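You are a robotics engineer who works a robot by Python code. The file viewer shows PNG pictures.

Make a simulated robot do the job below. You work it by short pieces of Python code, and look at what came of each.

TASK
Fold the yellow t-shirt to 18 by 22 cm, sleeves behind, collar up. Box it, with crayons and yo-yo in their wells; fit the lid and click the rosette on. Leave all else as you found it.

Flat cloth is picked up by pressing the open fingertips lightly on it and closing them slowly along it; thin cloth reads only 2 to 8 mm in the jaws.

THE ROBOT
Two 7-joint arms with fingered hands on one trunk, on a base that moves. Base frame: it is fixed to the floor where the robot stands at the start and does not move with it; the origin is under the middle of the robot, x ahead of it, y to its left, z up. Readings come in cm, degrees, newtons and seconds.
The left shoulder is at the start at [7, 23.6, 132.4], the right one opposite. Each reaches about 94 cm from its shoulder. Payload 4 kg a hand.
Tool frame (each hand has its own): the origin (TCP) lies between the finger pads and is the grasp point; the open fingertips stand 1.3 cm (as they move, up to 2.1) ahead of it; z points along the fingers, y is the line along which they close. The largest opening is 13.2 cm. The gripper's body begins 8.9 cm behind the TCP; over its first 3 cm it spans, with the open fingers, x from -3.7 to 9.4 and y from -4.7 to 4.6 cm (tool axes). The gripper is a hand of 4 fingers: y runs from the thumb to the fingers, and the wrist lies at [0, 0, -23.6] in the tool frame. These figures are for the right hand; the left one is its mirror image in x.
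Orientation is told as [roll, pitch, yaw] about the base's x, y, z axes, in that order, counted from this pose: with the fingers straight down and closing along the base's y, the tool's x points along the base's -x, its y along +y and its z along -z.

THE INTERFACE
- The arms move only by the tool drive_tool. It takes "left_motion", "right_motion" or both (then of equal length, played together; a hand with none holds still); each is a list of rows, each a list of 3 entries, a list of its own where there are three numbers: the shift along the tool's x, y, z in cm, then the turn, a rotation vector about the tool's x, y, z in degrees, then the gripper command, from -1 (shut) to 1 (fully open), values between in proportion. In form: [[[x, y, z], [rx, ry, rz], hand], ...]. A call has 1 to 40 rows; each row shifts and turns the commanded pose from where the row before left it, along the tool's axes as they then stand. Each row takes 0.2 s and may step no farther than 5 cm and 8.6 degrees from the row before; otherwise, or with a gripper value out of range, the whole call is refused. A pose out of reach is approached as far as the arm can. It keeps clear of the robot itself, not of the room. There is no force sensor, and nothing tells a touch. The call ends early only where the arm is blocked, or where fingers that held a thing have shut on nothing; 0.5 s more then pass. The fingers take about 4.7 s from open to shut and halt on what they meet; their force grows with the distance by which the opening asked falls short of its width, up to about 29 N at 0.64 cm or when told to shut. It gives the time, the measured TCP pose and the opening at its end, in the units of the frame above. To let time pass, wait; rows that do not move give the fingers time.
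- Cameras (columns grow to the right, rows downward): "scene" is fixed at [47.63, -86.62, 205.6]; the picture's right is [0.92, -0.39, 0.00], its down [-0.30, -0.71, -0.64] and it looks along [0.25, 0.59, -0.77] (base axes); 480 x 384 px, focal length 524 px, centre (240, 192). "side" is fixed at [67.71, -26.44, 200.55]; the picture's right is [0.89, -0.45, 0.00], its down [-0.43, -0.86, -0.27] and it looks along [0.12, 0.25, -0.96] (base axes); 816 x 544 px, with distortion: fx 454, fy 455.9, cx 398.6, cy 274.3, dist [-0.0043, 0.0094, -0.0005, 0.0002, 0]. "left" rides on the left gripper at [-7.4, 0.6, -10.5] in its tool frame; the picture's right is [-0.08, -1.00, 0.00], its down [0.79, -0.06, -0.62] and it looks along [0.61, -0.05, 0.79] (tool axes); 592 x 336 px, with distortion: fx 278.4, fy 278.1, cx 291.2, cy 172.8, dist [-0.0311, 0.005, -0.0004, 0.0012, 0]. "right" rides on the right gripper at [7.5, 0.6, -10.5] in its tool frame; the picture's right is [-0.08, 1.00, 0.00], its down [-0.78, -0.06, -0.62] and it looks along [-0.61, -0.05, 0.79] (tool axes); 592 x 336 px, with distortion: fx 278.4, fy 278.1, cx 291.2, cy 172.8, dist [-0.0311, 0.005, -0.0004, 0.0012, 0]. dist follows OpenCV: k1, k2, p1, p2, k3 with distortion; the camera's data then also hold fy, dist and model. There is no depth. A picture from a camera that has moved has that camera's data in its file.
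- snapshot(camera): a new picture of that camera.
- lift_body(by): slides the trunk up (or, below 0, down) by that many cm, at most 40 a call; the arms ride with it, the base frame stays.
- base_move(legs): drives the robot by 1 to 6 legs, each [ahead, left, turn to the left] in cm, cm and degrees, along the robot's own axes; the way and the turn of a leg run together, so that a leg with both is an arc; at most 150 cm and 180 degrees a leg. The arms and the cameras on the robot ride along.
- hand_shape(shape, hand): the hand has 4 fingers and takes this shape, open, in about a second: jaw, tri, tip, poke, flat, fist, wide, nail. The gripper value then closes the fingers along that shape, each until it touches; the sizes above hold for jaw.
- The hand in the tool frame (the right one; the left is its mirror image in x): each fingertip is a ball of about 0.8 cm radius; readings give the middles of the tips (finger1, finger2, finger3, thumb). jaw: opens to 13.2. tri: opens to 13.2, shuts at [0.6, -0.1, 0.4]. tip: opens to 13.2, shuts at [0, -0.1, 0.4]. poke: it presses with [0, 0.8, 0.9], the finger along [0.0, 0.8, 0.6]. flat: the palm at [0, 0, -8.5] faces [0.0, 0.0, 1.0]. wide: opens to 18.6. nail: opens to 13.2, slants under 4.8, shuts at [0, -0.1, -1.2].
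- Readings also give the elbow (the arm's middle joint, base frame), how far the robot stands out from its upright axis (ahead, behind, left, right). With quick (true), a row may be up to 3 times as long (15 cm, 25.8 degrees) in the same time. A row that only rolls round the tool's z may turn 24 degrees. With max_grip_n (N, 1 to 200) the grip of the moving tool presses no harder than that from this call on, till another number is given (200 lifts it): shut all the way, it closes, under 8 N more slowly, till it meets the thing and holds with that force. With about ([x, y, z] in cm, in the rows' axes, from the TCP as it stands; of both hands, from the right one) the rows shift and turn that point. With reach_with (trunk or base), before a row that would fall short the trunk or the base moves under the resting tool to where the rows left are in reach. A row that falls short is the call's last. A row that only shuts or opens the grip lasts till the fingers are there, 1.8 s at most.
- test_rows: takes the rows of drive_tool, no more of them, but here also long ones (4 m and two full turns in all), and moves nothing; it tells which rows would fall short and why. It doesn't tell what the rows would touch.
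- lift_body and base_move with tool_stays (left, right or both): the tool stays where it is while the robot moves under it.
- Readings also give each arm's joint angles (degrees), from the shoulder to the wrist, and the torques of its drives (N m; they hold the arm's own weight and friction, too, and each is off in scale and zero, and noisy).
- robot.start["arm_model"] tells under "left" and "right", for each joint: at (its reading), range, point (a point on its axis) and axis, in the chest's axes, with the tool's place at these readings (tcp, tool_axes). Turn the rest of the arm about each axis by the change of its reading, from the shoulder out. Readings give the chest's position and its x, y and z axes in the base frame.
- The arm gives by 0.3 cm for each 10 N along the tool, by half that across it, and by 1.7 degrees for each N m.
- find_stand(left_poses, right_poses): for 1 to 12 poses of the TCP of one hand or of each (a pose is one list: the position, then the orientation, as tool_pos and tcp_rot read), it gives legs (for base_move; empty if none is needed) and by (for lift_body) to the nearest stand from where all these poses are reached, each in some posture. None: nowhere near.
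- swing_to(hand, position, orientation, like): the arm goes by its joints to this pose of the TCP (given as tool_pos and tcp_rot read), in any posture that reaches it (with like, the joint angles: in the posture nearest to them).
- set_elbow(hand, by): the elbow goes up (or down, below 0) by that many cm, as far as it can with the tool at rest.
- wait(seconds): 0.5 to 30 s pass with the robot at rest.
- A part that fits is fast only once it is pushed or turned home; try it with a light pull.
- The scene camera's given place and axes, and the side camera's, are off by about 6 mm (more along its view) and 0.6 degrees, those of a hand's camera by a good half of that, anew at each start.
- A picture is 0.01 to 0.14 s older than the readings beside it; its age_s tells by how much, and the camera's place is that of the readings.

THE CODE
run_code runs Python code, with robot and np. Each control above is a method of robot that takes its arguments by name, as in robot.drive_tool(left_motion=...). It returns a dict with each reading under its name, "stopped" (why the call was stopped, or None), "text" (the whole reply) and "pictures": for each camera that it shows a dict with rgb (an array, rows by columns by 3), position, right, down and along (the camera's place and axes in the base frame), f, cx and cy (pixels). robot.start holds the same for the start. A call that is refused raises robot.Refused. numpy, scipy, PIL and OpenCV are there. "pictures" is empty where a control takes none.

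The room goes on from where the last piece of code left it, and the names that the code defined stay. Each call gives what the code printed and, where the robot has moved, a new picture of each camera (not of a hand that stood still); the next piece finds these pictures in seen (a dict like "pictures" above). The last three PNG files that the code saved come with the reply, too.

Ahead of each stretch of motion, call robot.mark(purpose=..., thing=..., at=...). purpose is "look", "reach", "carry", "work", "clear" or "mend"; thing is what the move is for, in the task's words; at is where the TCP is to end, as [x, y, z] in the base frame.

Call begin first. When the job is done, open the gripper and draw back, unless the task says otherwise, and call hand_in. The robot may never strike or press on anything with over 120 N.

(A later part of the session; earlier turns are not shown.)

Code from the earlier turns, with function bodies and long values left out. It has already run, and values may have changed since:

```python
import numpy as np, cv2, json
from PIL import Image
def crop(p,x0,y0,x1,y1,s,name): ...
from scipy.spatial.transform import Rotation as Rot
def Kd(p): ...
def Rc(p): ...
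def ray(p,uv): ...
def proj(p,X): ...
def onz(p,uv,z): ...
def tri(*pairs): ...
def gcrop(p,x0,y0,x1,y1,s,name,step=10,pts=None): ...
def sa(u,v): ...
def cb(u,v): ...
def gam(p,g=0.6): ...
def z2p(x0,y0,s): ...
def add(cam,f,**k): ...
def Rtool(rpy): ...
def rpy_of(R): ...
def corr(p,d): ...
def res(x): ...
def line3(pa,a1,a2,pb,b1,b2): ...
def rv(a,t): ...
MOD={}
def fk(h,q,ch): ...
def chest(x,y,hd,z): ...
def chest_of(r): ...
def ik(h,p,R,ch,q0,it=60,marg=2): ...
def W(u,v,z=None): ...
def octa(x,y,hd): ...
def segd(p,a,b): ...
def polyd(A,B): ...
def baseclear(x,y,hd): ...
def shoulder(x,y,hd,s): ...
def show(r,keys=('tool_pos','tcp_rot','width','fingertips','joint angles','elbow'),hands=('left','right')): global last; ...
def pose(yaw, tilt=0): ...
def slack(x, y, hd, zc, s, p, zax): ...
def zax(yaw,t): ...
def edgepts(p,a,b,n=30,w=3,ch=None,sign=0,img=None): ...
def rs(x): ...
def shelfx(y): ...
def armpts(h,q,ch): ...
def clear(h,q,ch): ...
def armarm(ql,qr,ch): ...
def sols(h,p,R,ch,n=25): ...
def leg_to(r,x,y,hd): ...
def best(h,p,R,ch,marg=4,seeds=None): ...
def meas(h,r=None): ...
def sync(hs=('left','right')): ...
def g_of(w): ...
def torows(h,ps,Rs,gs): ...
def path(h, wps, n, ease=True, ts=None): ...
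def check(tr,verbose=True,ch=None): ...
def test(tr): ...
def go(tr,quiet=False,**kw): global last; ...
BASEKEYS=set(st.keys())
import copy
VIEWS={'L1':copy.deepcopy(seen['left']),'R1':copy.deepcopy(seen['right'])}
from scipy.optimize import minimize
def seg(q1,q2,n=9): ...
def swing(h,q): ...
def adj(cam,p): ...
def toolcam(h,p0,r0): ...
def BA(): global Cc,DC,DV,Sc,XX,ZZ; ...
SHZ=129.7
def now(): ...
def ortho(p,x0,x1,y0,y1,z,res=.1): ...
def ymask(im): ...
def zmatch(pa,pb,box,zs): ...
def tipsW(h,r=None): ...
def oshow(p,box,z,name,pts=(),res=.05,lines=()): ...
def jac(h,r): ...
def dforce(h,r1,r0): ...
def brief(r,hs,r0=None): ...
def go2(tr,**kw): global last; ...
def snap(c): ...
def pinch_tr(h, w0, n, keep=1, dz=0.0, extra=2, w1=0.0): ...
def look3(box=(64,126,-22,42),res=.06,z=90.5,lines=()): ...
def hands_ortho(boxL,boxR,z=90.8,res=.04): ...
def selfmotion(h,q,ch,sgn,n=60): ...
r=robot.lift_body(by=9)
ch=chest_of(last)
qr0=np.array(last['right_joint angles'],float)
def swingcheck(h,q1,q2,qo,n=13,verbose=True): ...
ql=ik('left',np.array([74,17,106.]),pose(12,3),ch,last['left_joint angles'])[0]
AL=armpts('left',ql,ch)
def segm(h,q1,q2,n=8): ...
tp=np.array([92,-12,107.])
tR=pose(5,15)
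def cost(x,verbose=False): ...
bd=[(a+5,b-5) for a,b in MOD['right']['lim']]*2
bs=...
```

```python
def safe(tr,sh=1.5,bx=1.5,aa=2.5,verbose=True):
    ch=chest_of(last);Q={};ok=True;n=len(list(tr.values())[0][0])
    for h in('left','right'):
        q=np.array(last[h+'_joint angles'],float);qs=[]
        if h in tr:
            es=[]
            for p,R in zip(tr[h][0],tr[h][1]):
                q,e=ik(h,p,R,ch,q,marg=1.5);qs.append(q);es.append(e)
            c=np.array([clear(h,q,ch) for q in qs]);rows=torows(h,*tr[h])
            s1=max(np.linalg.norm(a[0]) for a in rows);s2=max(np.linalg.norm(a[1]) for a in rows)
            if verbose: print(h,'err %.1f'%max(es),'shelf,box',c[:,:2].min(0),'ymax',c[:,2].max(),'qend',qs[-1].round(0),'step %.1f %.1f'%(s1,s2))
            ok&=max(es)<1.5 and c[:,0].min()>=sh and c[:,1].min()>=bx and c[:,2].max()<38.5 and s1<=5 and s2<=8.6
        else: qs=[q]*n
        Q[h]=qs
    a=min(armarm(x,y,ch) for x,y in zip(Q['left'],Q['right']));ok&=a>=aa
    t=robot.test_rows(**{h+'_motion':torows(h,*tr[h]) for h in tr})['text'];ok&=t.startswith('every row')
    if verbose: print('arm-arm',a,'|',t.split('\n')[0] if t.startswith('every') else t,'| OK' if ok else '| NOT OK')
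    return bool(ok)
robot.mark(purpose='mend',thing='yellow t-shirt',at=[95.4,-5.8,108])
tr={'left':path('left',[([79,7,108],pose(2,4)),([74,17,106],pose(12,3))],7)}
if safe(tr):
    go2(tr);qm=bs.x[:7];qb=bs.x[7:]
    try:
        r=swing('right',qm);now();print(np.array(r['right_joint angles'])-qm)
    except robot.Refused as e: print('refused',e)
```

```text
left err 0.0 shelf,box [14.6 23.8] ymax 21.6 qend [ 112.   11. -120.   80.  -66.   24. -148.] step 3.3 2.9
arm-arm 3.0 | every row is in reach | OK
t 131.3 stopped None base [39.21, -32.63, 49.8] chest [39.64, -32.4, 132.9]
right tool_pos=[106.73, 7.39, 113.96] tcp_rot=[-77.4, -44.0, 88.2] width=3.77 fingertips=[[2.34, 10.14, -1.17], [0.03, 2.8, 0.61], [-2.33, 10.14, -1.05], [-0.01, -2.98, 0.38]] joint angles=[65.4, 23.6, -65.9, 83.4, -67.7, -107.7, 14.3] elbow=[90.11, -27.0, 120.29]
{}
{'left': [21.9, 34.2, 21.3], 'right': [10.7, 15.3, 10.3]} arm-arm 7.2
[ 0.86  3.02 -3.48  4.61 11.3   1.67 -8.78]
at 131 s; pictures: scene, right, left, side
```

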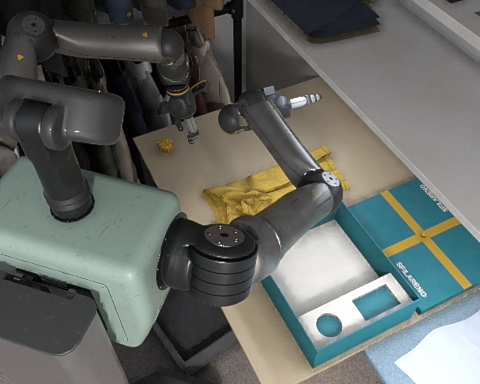

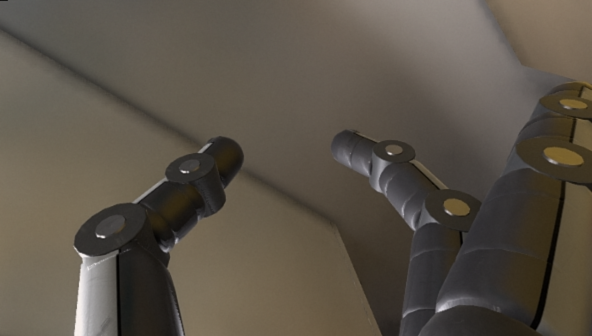

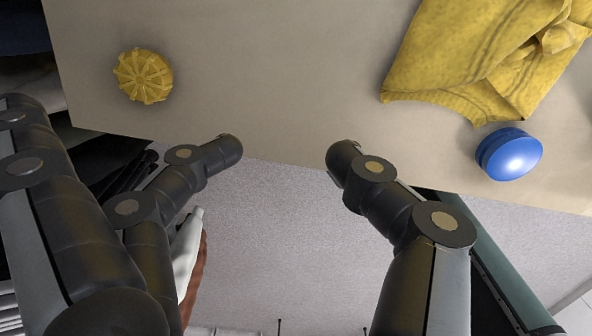

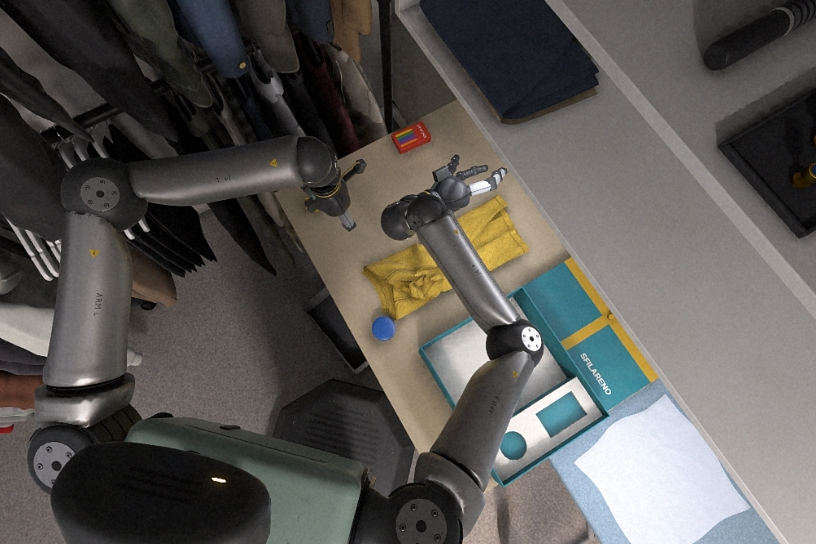

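```python
ch=chest_of(last);q1=np.array(last['right_joint angles'],float);AL=armpts('left',last['left_joint angles'],ch)
sc=adj('side',seen['side']);cc=adj('scene',seen['scene'])
oshow(sc,(68,120,-16,20),90.6,'a.png',[],.045)
cand=None
for p,R in[([90,-10,107],pose(0,12)),([93,-8,107],pose(0,12)),([95.3,-5.8,108],pose(3,11))]:
    q,e=ik('right',np.array(p,float),R,ch,[116,42,-120,105,-75,5,106],marg=4)
    dev,sink,T,sh,bx,aa=segm('right',q1,q,12);print(p,q.round(0),round(e,2),round(dev,1),round(sink,1),sh.min().round(1),bx.min().round(1),aa.min().round(1))
    if cand is None and e<.1 and dev<16 and sh.min()>3.5 and aa.min()>5 and bx.min()>0: cand=q
if cand is not None:
    try: r=swing('right',cand);now()
    except robot.Refused as e: print('refused',e)
```

```text
[90, -10, 107] [ 117.   39. -117.  116.  -79.    5.  123.] 0.02 9.9 0.0 4.8 1.5 5.2
[93, -8, 107] [ 117.   37. -118.  108.  -78.    6.  117.] 0.0 8.8 0.1 4.9 1.4 7.2
[95.3, -5.8, 108] [ 117.   35. -119.  100.  -77.    8.  108.] 0.0 8.3 0.4 5.1 2.1 7.2
t 134.5 stopped None base [39.21, -32.63, 49.8] chest [39.61, -32.46, 133.0]
right tool_pos=[89.95, -10.05, 107.0] tcp_rot=[0.0, -11.7, 0.1] width=3.77 fingertips=[[2.34, 10.14, -1.17], [0.03, 2.8, 0.61], [-2.33, 10.14, -1.05], [-0.01, -2.98, 0.38]] joint angles=[118.3, 38.8, -117.5, 117.2, -78.7, 5.3, 123.8] elbow=[93.49, -35.7, 145.4]
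{}
{'left': [21.9, 34.2, 21.2], 'right': [10.3, 15.5, -5.7]} arm-arm 18.4
at 135 s; pictures: scene, right, side, a.png
```

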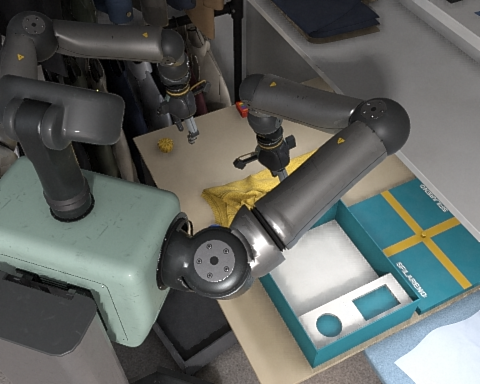

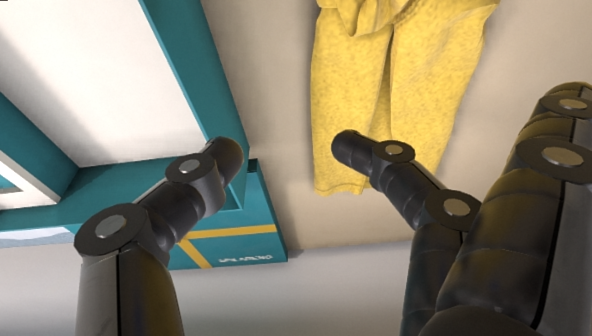

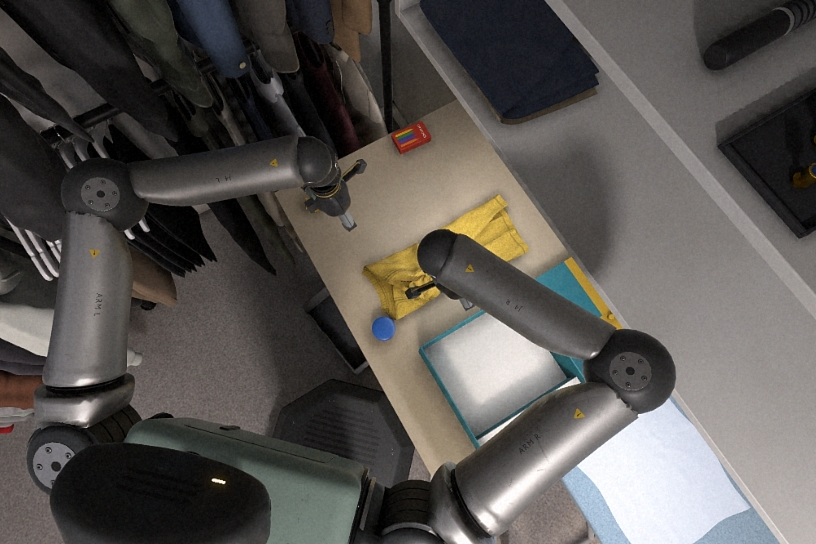

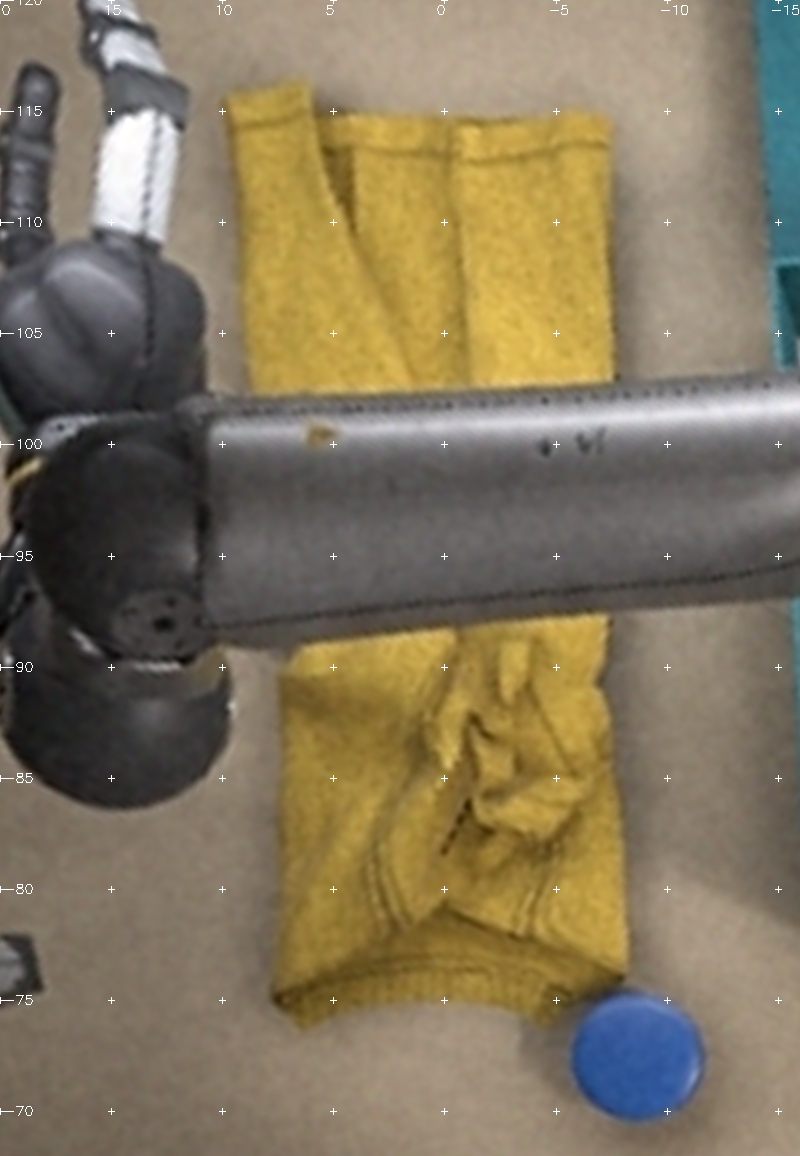

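```python
def posr(yaw,tilt=0,roll=0): return pose(yaw,tilt)@rv([1,0,0],np.radians(roll))
print(posr(0,0,10)[:,2])
K=[((79,7.5,91.5),(79,-5.5,91.5),0),((70,8,111),(70,-5,111),0),((96,8,93),(96,-5,93),0),((84,8,124),(84,-5,124),0),((84,-21.5,124),(84,-34.5,124),0),((99,-21,93),(99,-34,93),15)]
for x,y,hd in[(39.2,-32.6,25),(39.2,-32.6,15),(39.2,-32.6,5),(33,-26,10),(30,-20,5)]:
    ch=chest(x,y,hd,133);o=[]
    for pl,pr,t in K:
        a=best('left',pl,posr(0,t,10),ch);b=best('right',pr,posr(0,t,-10),ch)
        o.append((round(a[1],1),round(b[1],1),float(armarm(a[0],b[0],ch)),float(min(clear('left',a[0],ch)[0],clear('right',b[0],ch)[0])),int(a[0][6]),int(b[0][6])))
    print((x,y,hd),round(baseclear(x,y,hd),1));print('  ',[tuple(float(v) for v in t) for t in o])
```

```text
[ 0.   -0.17 -0.98]
(39.2, -32.6, 25) 3.7
   [(0.0, 0.0, 7.8, 13.0, -138.0, 118.0), (0.0, 0.0, 7.8, 21.8, -136.0, 137.0), (0.0, 0.0, 7.8, 7.2, -147.0, 96.0), (0.0, 0.0, 7.8, 7.7, -146.0, 111.0), (0.0, 0.0, 7.8, 9.5, -107.0, 103.0), (0.0, 0.0, 7.8, 9.0, -115.0, 84.0)]
(39.2, -32.6, 15) 4.7
   [(0.0, 0.0, 7.8, 17.0, -140.0, 112.0), (0.0, 0.0, 7.8, 23.1, -138.0, 130.0), (0.0, 0.0, 7.8, 6.7, -142.0, 90.0), (0.0, 0.0, 7.8, 7.7, -146.0, 104.0), (0.0, 0.0, 7.8, 9.5, -101.0, 100.0), (0.0, 0.0, 7.8, 10.0, -111.0, 84.0)]
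(39.2, -32.6, 5) 4.7
   [(0.0, 0.0, 7.8, 19.9, -144.0, 93.0), (4.4, 0.2, 5.2, 20.9, -133.0, 120.0), (0.0, 3.3, 10.7, 5.9, -143.0, 67.0), (0.5, 0.5, 8.0, 7.6, -148.0, 106.0), (0.0, 0.0, 7.8, 9.4, -96.0, 96.0), (0.0, 0.0, 7.8, 10.0, -108.0, 82.0)]
(33, -26, 10) 2.9
   [(0.0, 0.0, 7.8, 20.9, -130.0, 102.0), (0.0, 0.0, 7.8, 23.1, -125.0, 121.0), (0.0, 0.0, 7.8, 7.3, -137.0, 81.0), (0.0, 0.0, 7.8, 7.7, -138.0, 93.0), (0.0, 0.0, 7.8, 9.4, -102.0, 81.0), (0.0, 0.0, 7.8, 11.3, -110.0, 72.0)]
(30, -20, 5) 1.6
   [(0.0, 0.0, 7.8, 20.9, -122.0, 95.0), (0.0, 0.0, 7.8, 23.1, -115.0, 114.0), (0.0, 0.4, 8.0, 7.5, -131.0, 81.0), (0.0, 0.0, 7.8, 7.7, -130.0, 86.0), (0.0, 0.0, 7.8, 9.4, -101.0, 69.0), (0.0, 0.0, 7.8, 12.1, -108.0, 65.0)]
at 135 s; pictures: none, as the robot has not moved
```

```python
robot.mark(purpose='mend',thing='yellow t-shirt',at=[84,-3.5,93])
r=robot.base_move(legs=[[0,0,-27.8]]);show(r,keys=('tool_pos','tcp_rot','joint angles','elbow'));sync();now()
VIEWS['L10']=copy.deepcopy(snap('left'))
tr={'left':path('left',[([87,-3.5,100],pose(-5,8)),([84.5,-3,97],pose(0,8),3.4)],7)}
if safe(tr): go2(tr)
VIEWS['L11']=copy.deepcopy(snap('left'))
gcrop(VIEWS['L10'],150,40,450,300,3.5,'a.png');gcrop(VIEWS['L11'],130,0,470,260,3.5,'b.png')
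oshow(adj('left',VIEWS['L11']),(72,96,-12,12),92,'c.png',tipsW('left'),.025);
```

```text
t 136.4 stopped None base [39.09, -32.8, 22.4] chest [39.71, -32.59, 133.0]
left tool_pos=[92.69, -3.87, 106.03] tcp_rot=[0.1, -3.3, -15.1] joint angles=[112.7, 11.7, -119.7, 81.8, -65.4, 23.4, -147.3] elbow=[64.89, 8.1, 144.89]
right tool_pos=[94.74, -35.27, 107.04] tcp_rot=[0.0, -11.8, -26.7] joint angles=[118.3, 38.8, -117.5, 117.2, -78.7, 5.3, 123.7] elbow=[86.3, -59.9, 145.4]
{'left': [7.4, 17.9, 13.7], 'right': [9.6, 14.0, -28.1]} arm-arm 18.4
left err 0.0 shelf,box [ 8.3 12. ] ymax 20.4 qend [ 105.   24. -120.  104.  -59.    1. -124.] step 2.2 2.8
arm-arm 19.0 | every row is in reach | OK
at 138 s; pictures: scene, right, left, side, a.png, b.png, c.png
```

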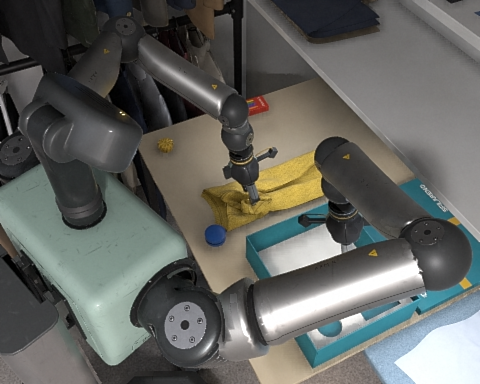

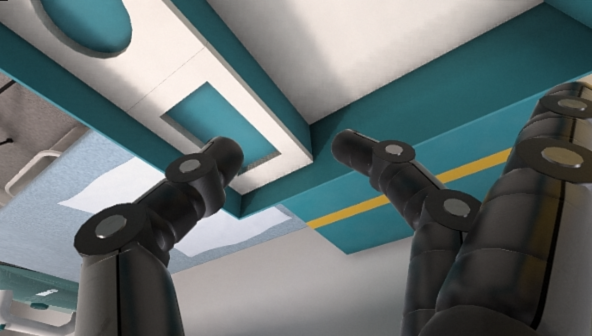

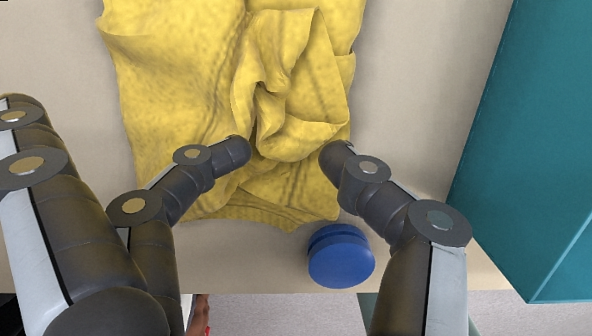

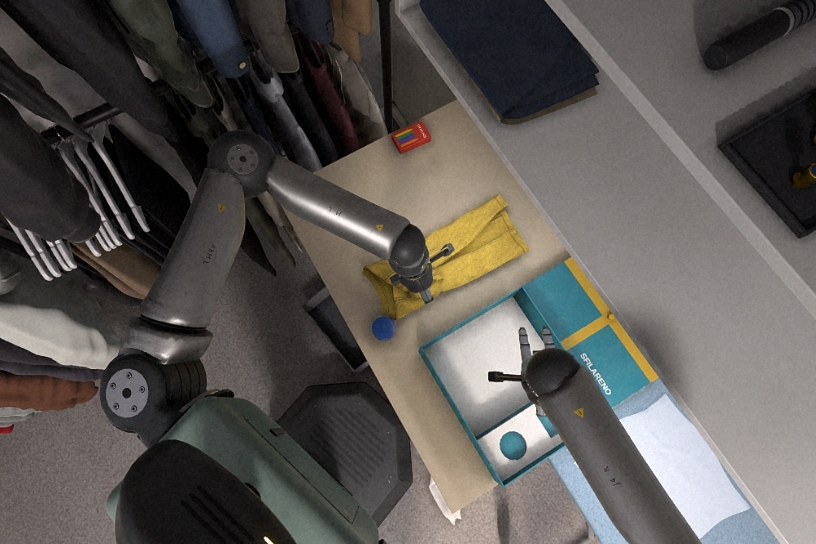

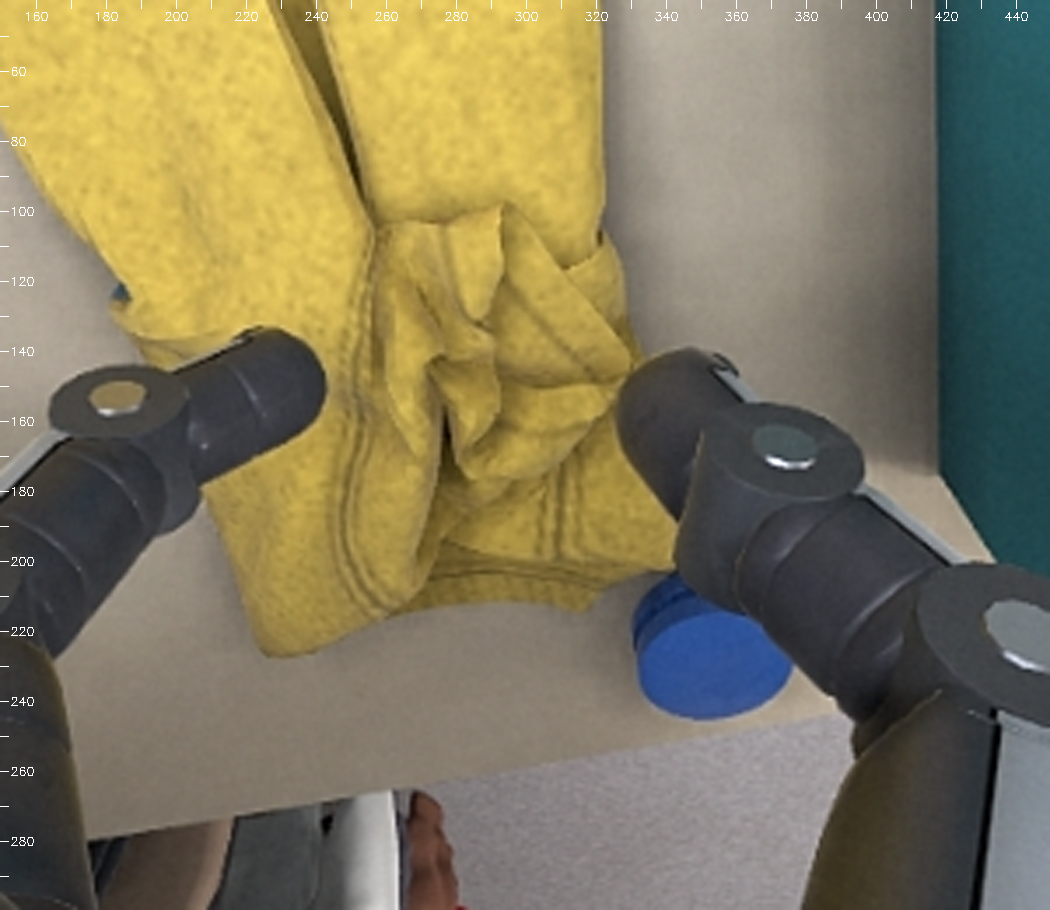

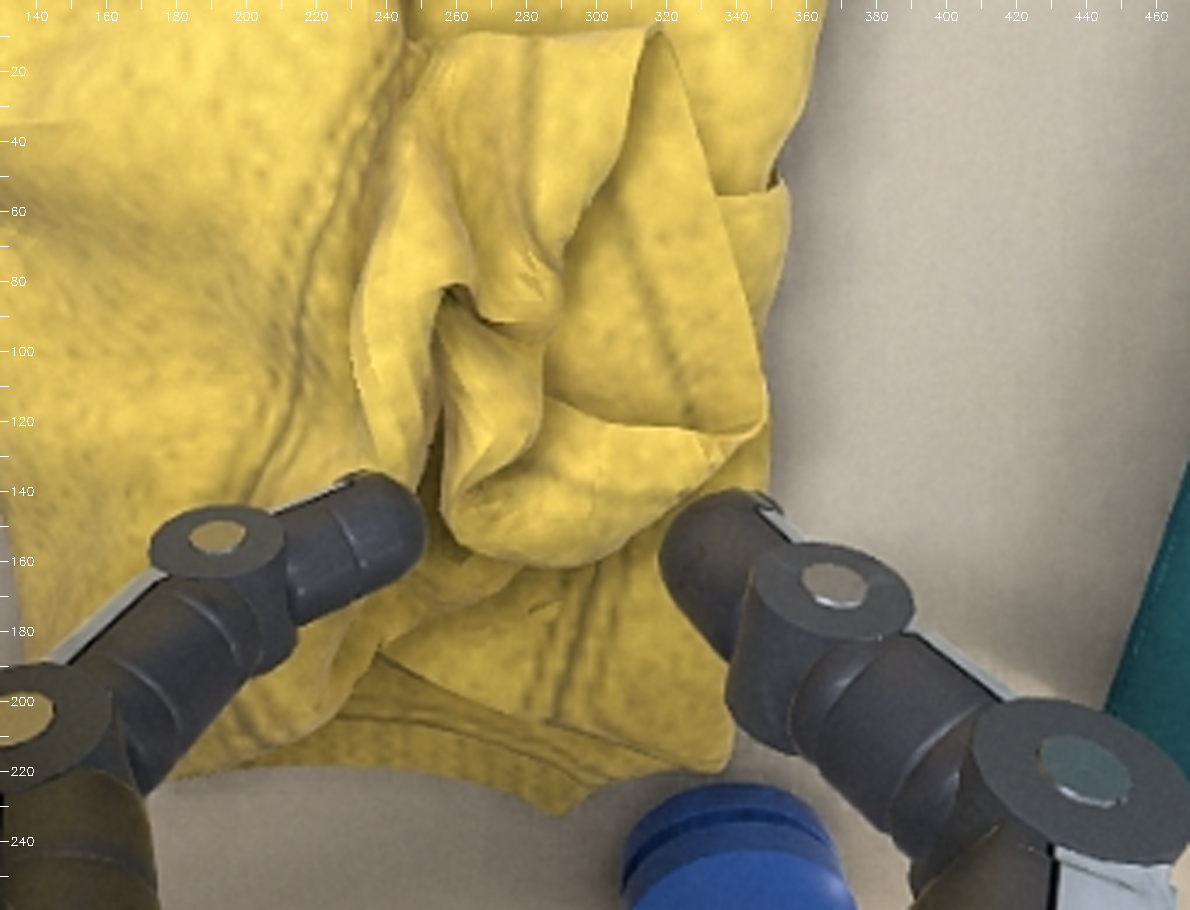

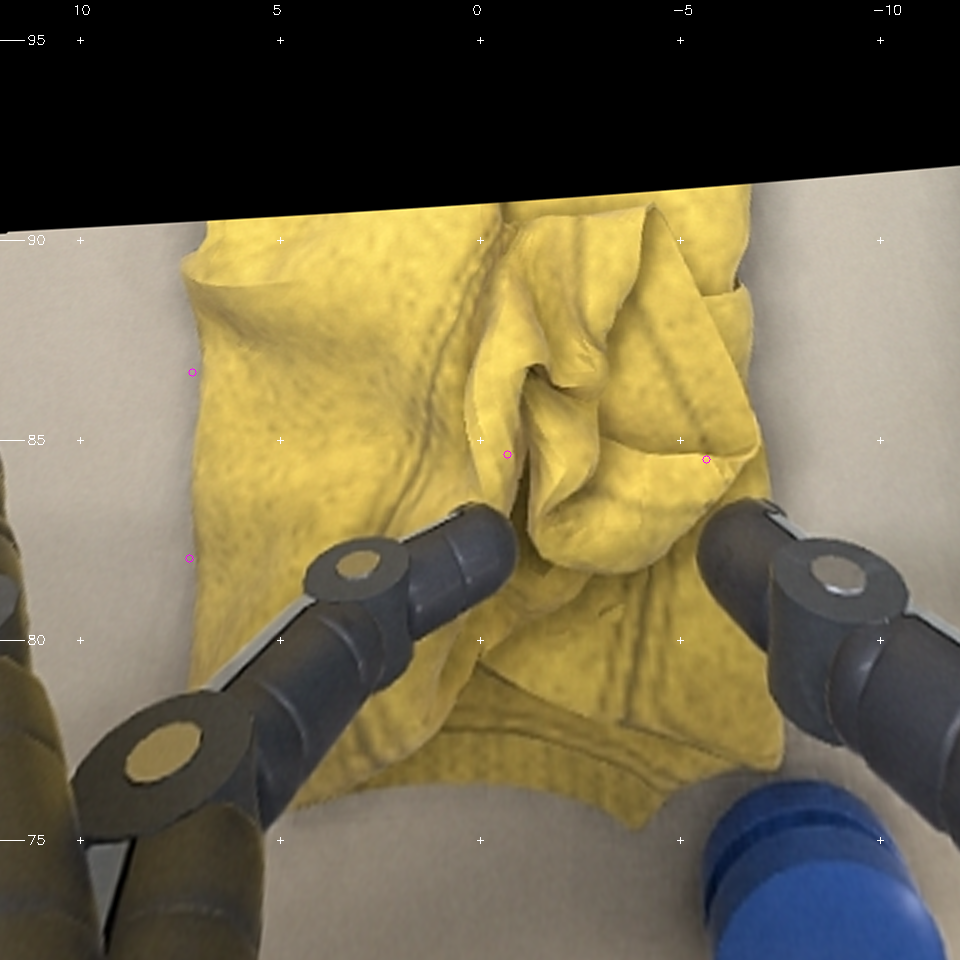

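```python
A_=adj('left',VIEWS['L10']);B_=adj('left',VIEWS['L11']);fa=z2p(150,40,3.5);fb=z2p(130,0,3.5)
for nm,a,b in[('cuff fold',(505,205),(655,28)),('crease',(430,362),(447,290)),('knob',(492,360),(548,335)),('back cuff',(500,388),(545,398)),('hem x',(590,383),(692,425)),('R armhole',(558,560),(553,718)),('neckR',(590,612),(558,815)),('curl',(480,477),(490,548)),('pit',(375,228),(412,42)),('R notch',(603,232),(777,178))]:
    print(nm,*tri((A_,fa(*a)),(B_,fb(*b))))
```

```text
cuff fold [90.84 -4.17 93.11] [0.0, 0.0]
crease [87.25 -1.44 94.02] [0.0, 0.0]
knob [86.4  -2.98 92.93] [0.0, 0.0]
back cuff [85.21 -3.   92.51] [0.0, 0.0]
hem x [84.91 -5.6  92.54] [0.01, 0.01]
R armhole [78.21 -3.64 92.29] [0.04, 0.04]
neckR [71.88 -4.22 88.32] [0.06, 0.06]
curl [83.02 -2.1  93.84] [0.14, 0.14]
pit [90.42 -0.59 91.88] [0.06, 0.06]
R notch [88.86 -6.63 91.2 ] [0.02, 0.02]
at 138 s; pictures: none, as the robot has not moved
```

```python
Rw=pose(0,8);pw=np.array([84.8,-2.7,92.85])
tr={'left':path('left',[(pw+[0,0,2.2],Rw,4.6),(pw,Rw,4.6)],6)}
if safe(tr):
    r0=last;go2(tr);brief(last,['left'],r0)
    r=go2({'left':pinch_tr('left',4.6,9,0.2,extra=3)});brief(r,['left'],r0)
```

```text
left err 0.0 shelf,box [18.  10.4] ymax 20.4 qend [ 100.   23. -122.  100.  -56.   -2. -127.] step 0.8 0.0
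arm-arm 21.2 | every row is in reach | OK
left cmdz 92.85 d [ 0.05 -0.07  0.07] w 4.7 f2 [0.03 3.06 0.52] th [ 0.   -3.26  0.29] tipz [92.41 92.63] F [-2.  2.  3.]
left cmdz 92.85 d [ 0.   -0.12  0.08] w 0.89 f2 [0.05 0.53 0.19] th [ 0.   -1.26  0.22] tipz [92.74 92.71] F [ 1.  1. -2.]
at 145 s; pictures: scene, left, side
```

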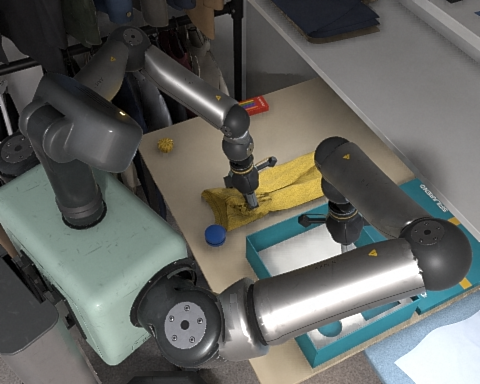

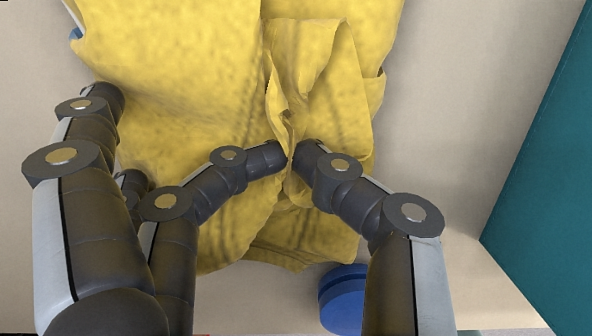

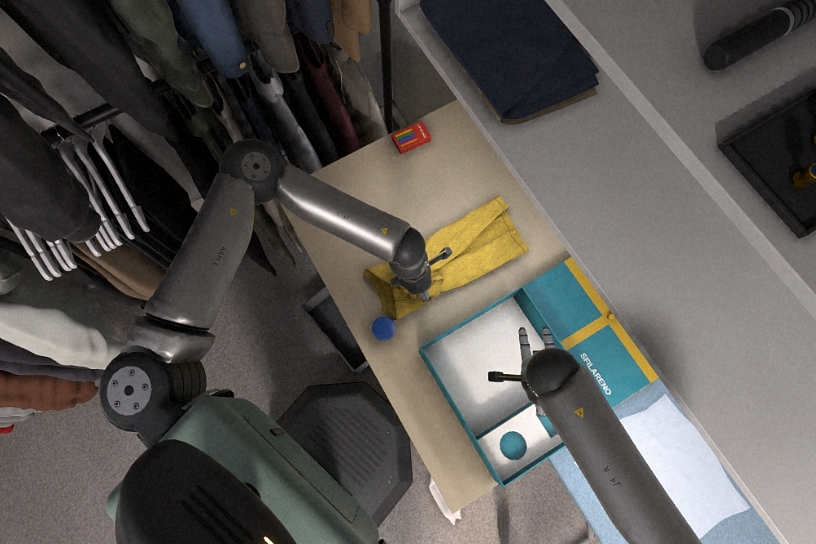

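```python
tr={'left':path('left',[([84.9,-1.2,95.3],Rw),([85,2.8,96.2],Rw),([85,6.5,95.3],Rw)],13)}
robot.mark(purpose='mend',thing='yellow t-shirt',at=[85,6.5,95.3])
r=go2(tr);brief(r,['left'])
```

```text
left cmdz 95.30 d [-0.01 -0.12 -0.01] w 0.89 f2 [0.05 0.53 0.19] th [ 0.   -1.26  0.22] tipz [95.09 95.07] F
at 147 s; pictures: scene, left, side
```

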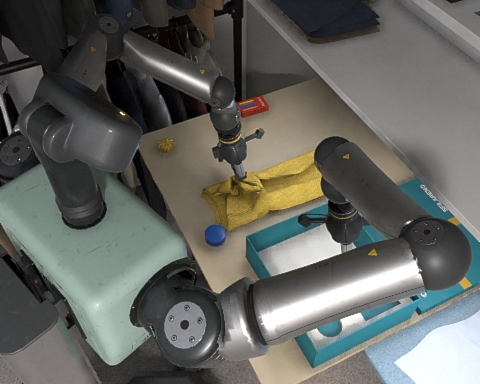

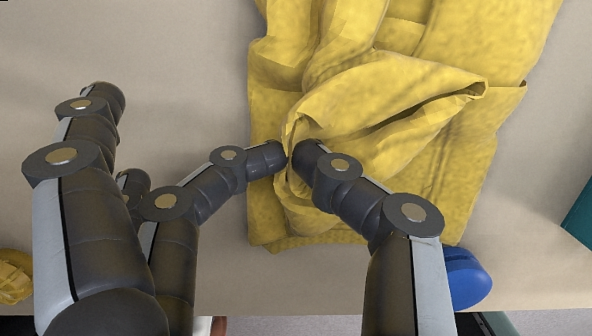

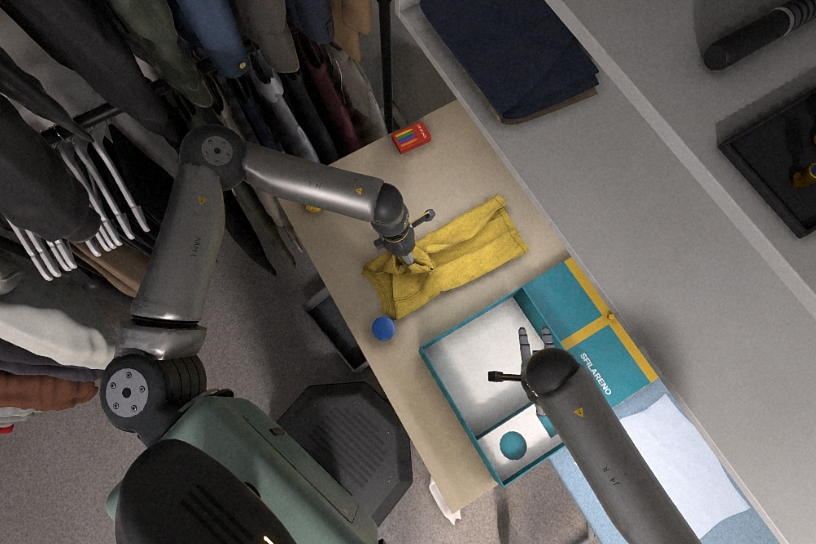

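```python
def views(boxL=(70,100,-12,18),box=(68,120,-16,20)):
    a=oshow(adj('side',seen['side']),box,90.7,None,[meas('left')[0]],.055);b=oshow(adj('scene',seen['scene']),box,90.7,None,[meas('left')[0]],.055)
    Image.fromarray(np.hstack([a,b])).save('a.png')
    oshow(adj('left',seen['left']),boxL,91,'b.png',[meas('left')[0]],.035)
views()
```

```text
at 147 s; pictures: a.png, b.png
```

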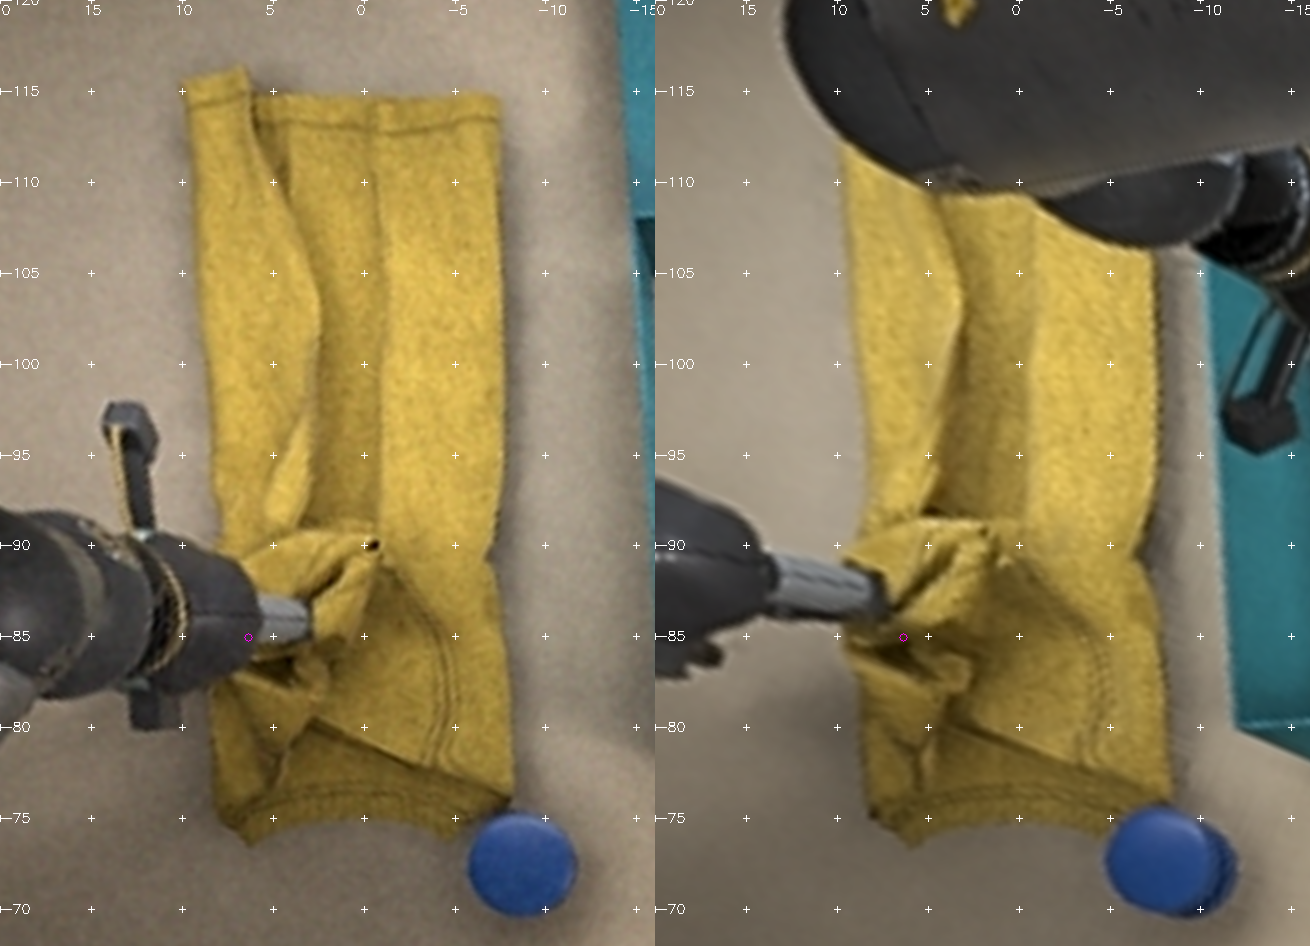

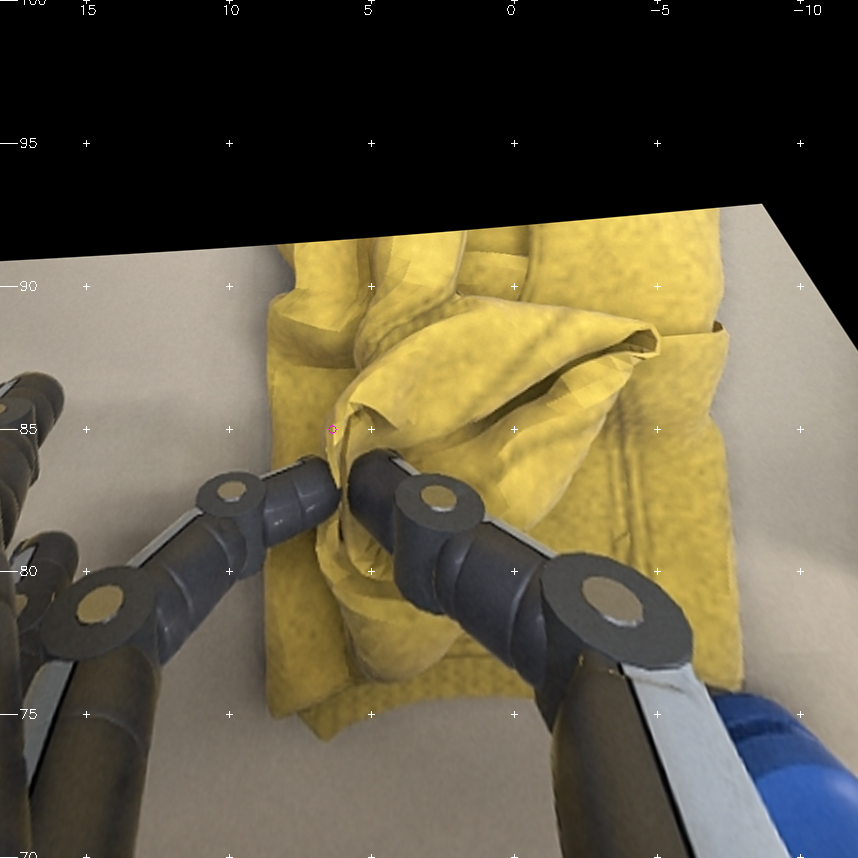

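```python
tr={'left':path('left',[([85,9,98],Rw),([85,13.5,97.3],Rw)],10)}
r=go2(tr);brief(r,['left'])
```

```text
left cmdz 97.30 d [-0.03 -0.07  0.04] w 0.89 f2 [0.05 0.53 0.19] th [ 0.   -1.26  0.22] tipz [97.14 97.12] F
at 150 s; pictures: scene, left, side
```

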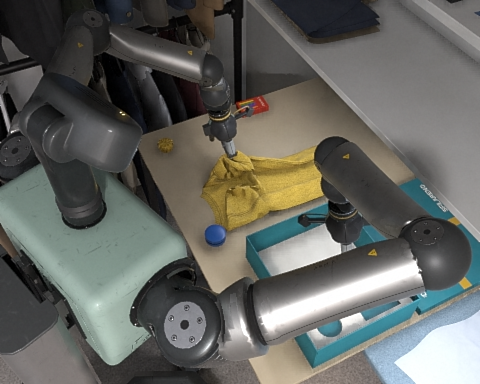

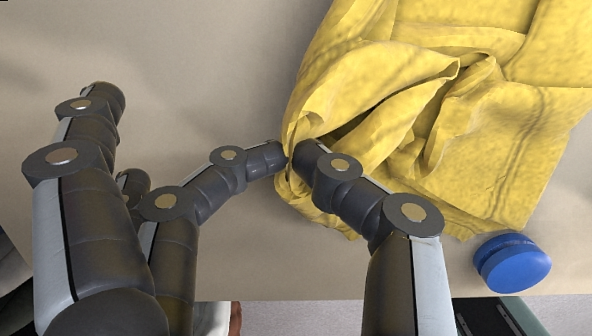

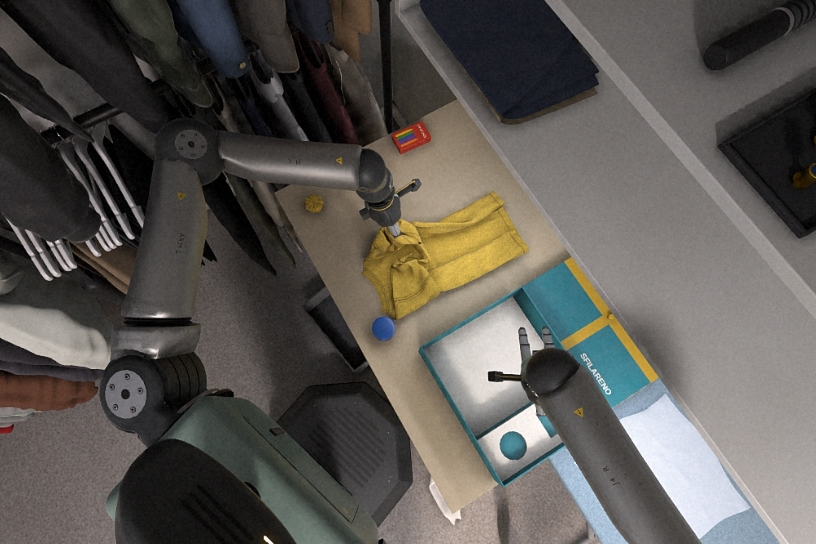

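```python
views((70,100,-10,22),(68,120,-14,24))
```

```text
at 150 s; pictures: a.png, b.png
```

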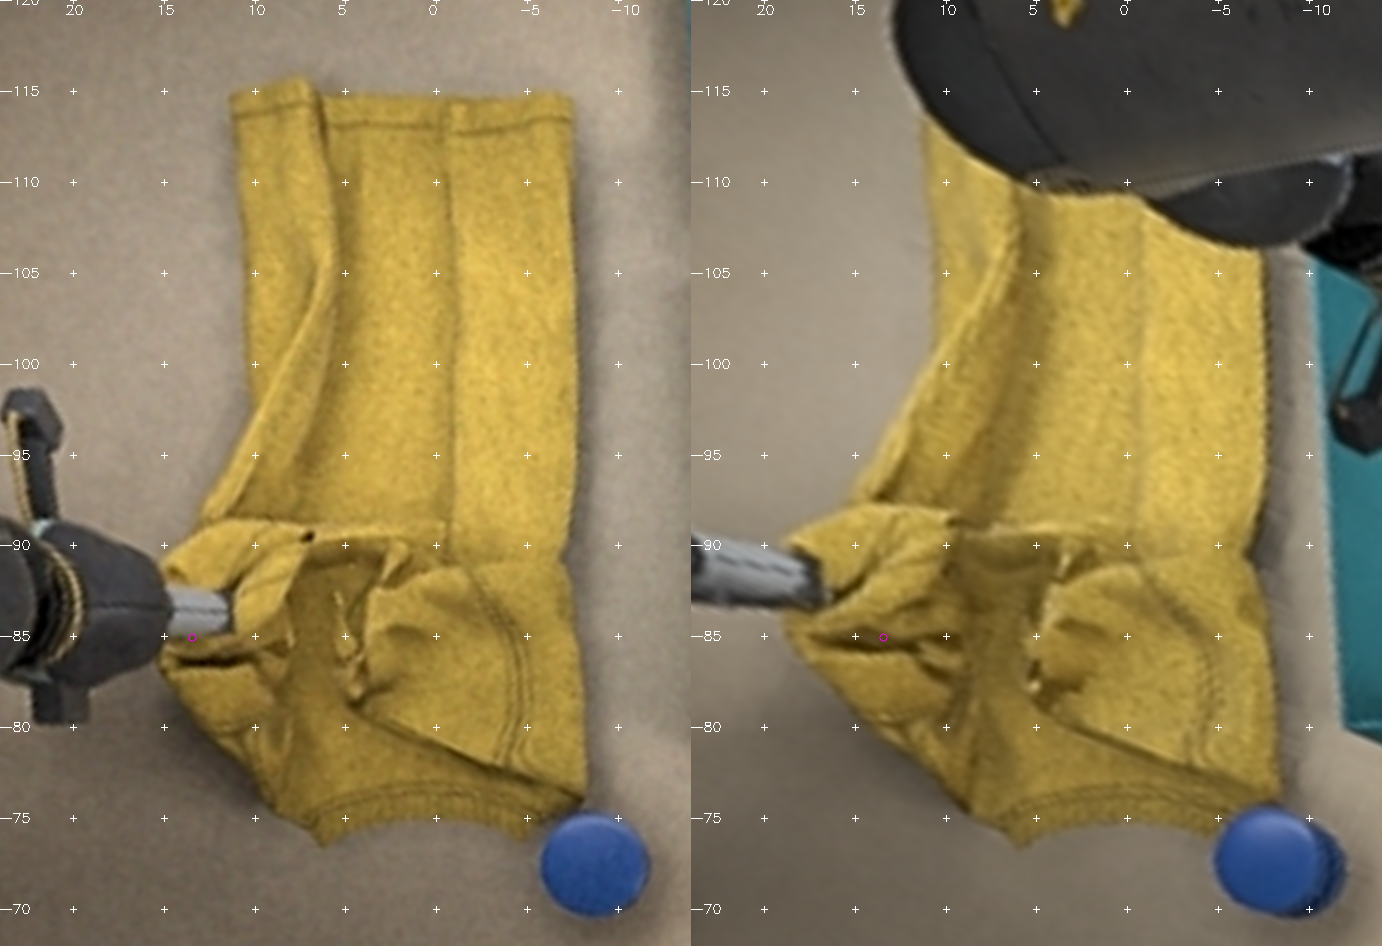

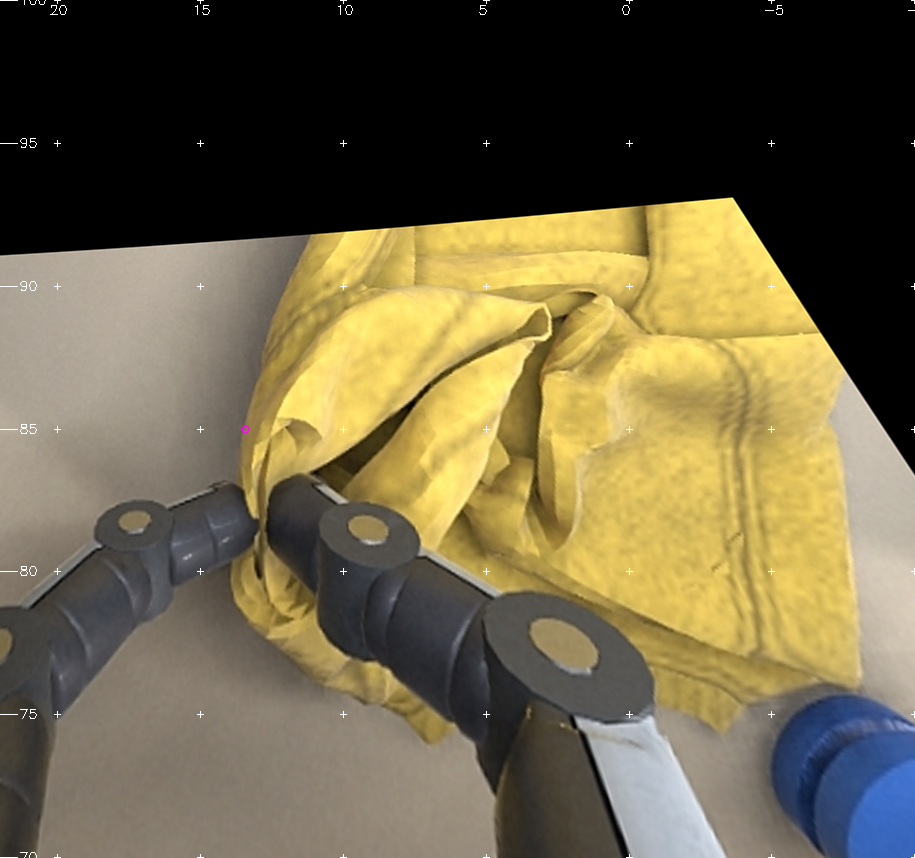

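```python
tr={'left':path('left',[([85,14.2,95.2],Rw),([85,12.3,96.0],Rw),([85,9.3,96.3],Rw),([85,6.7,95.4],Rw),([85,5.3,94.3],Rw)],16)}
r=go2(tr);brief(r,['left'])
```

```text
left cmdz 94.30 d [-0.01 -0.07  0.04] w 0.89 f2 [0.05 0.53 0.19] th [ 0.   -1.26  0.22] tipz [94.15 94.12] F
at 154 s; pictures: scene, left, side
```

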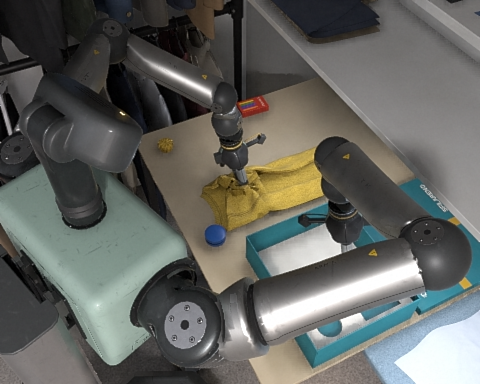

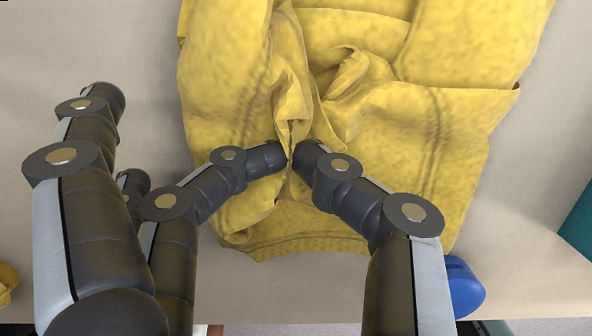

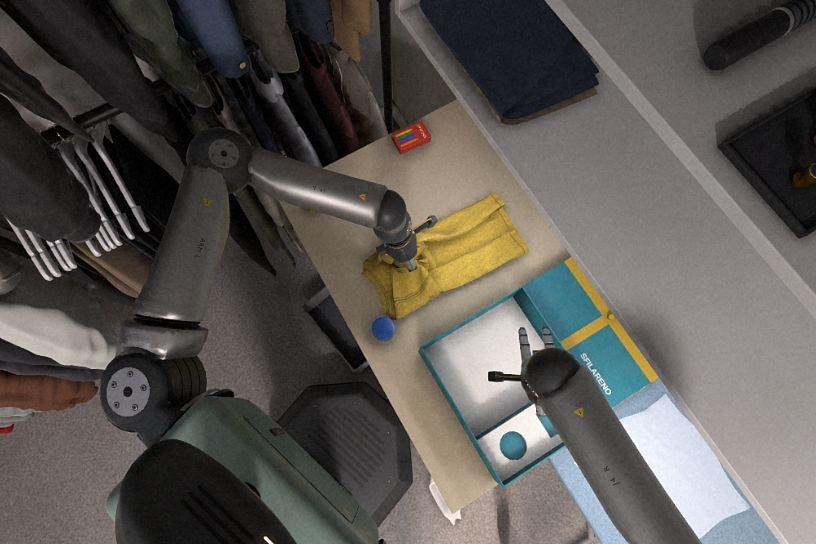

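```python
views((70,100,-10,22),(68,120,-14,24))
```

```text
at 154 s; pictures: a.png, b.png
```

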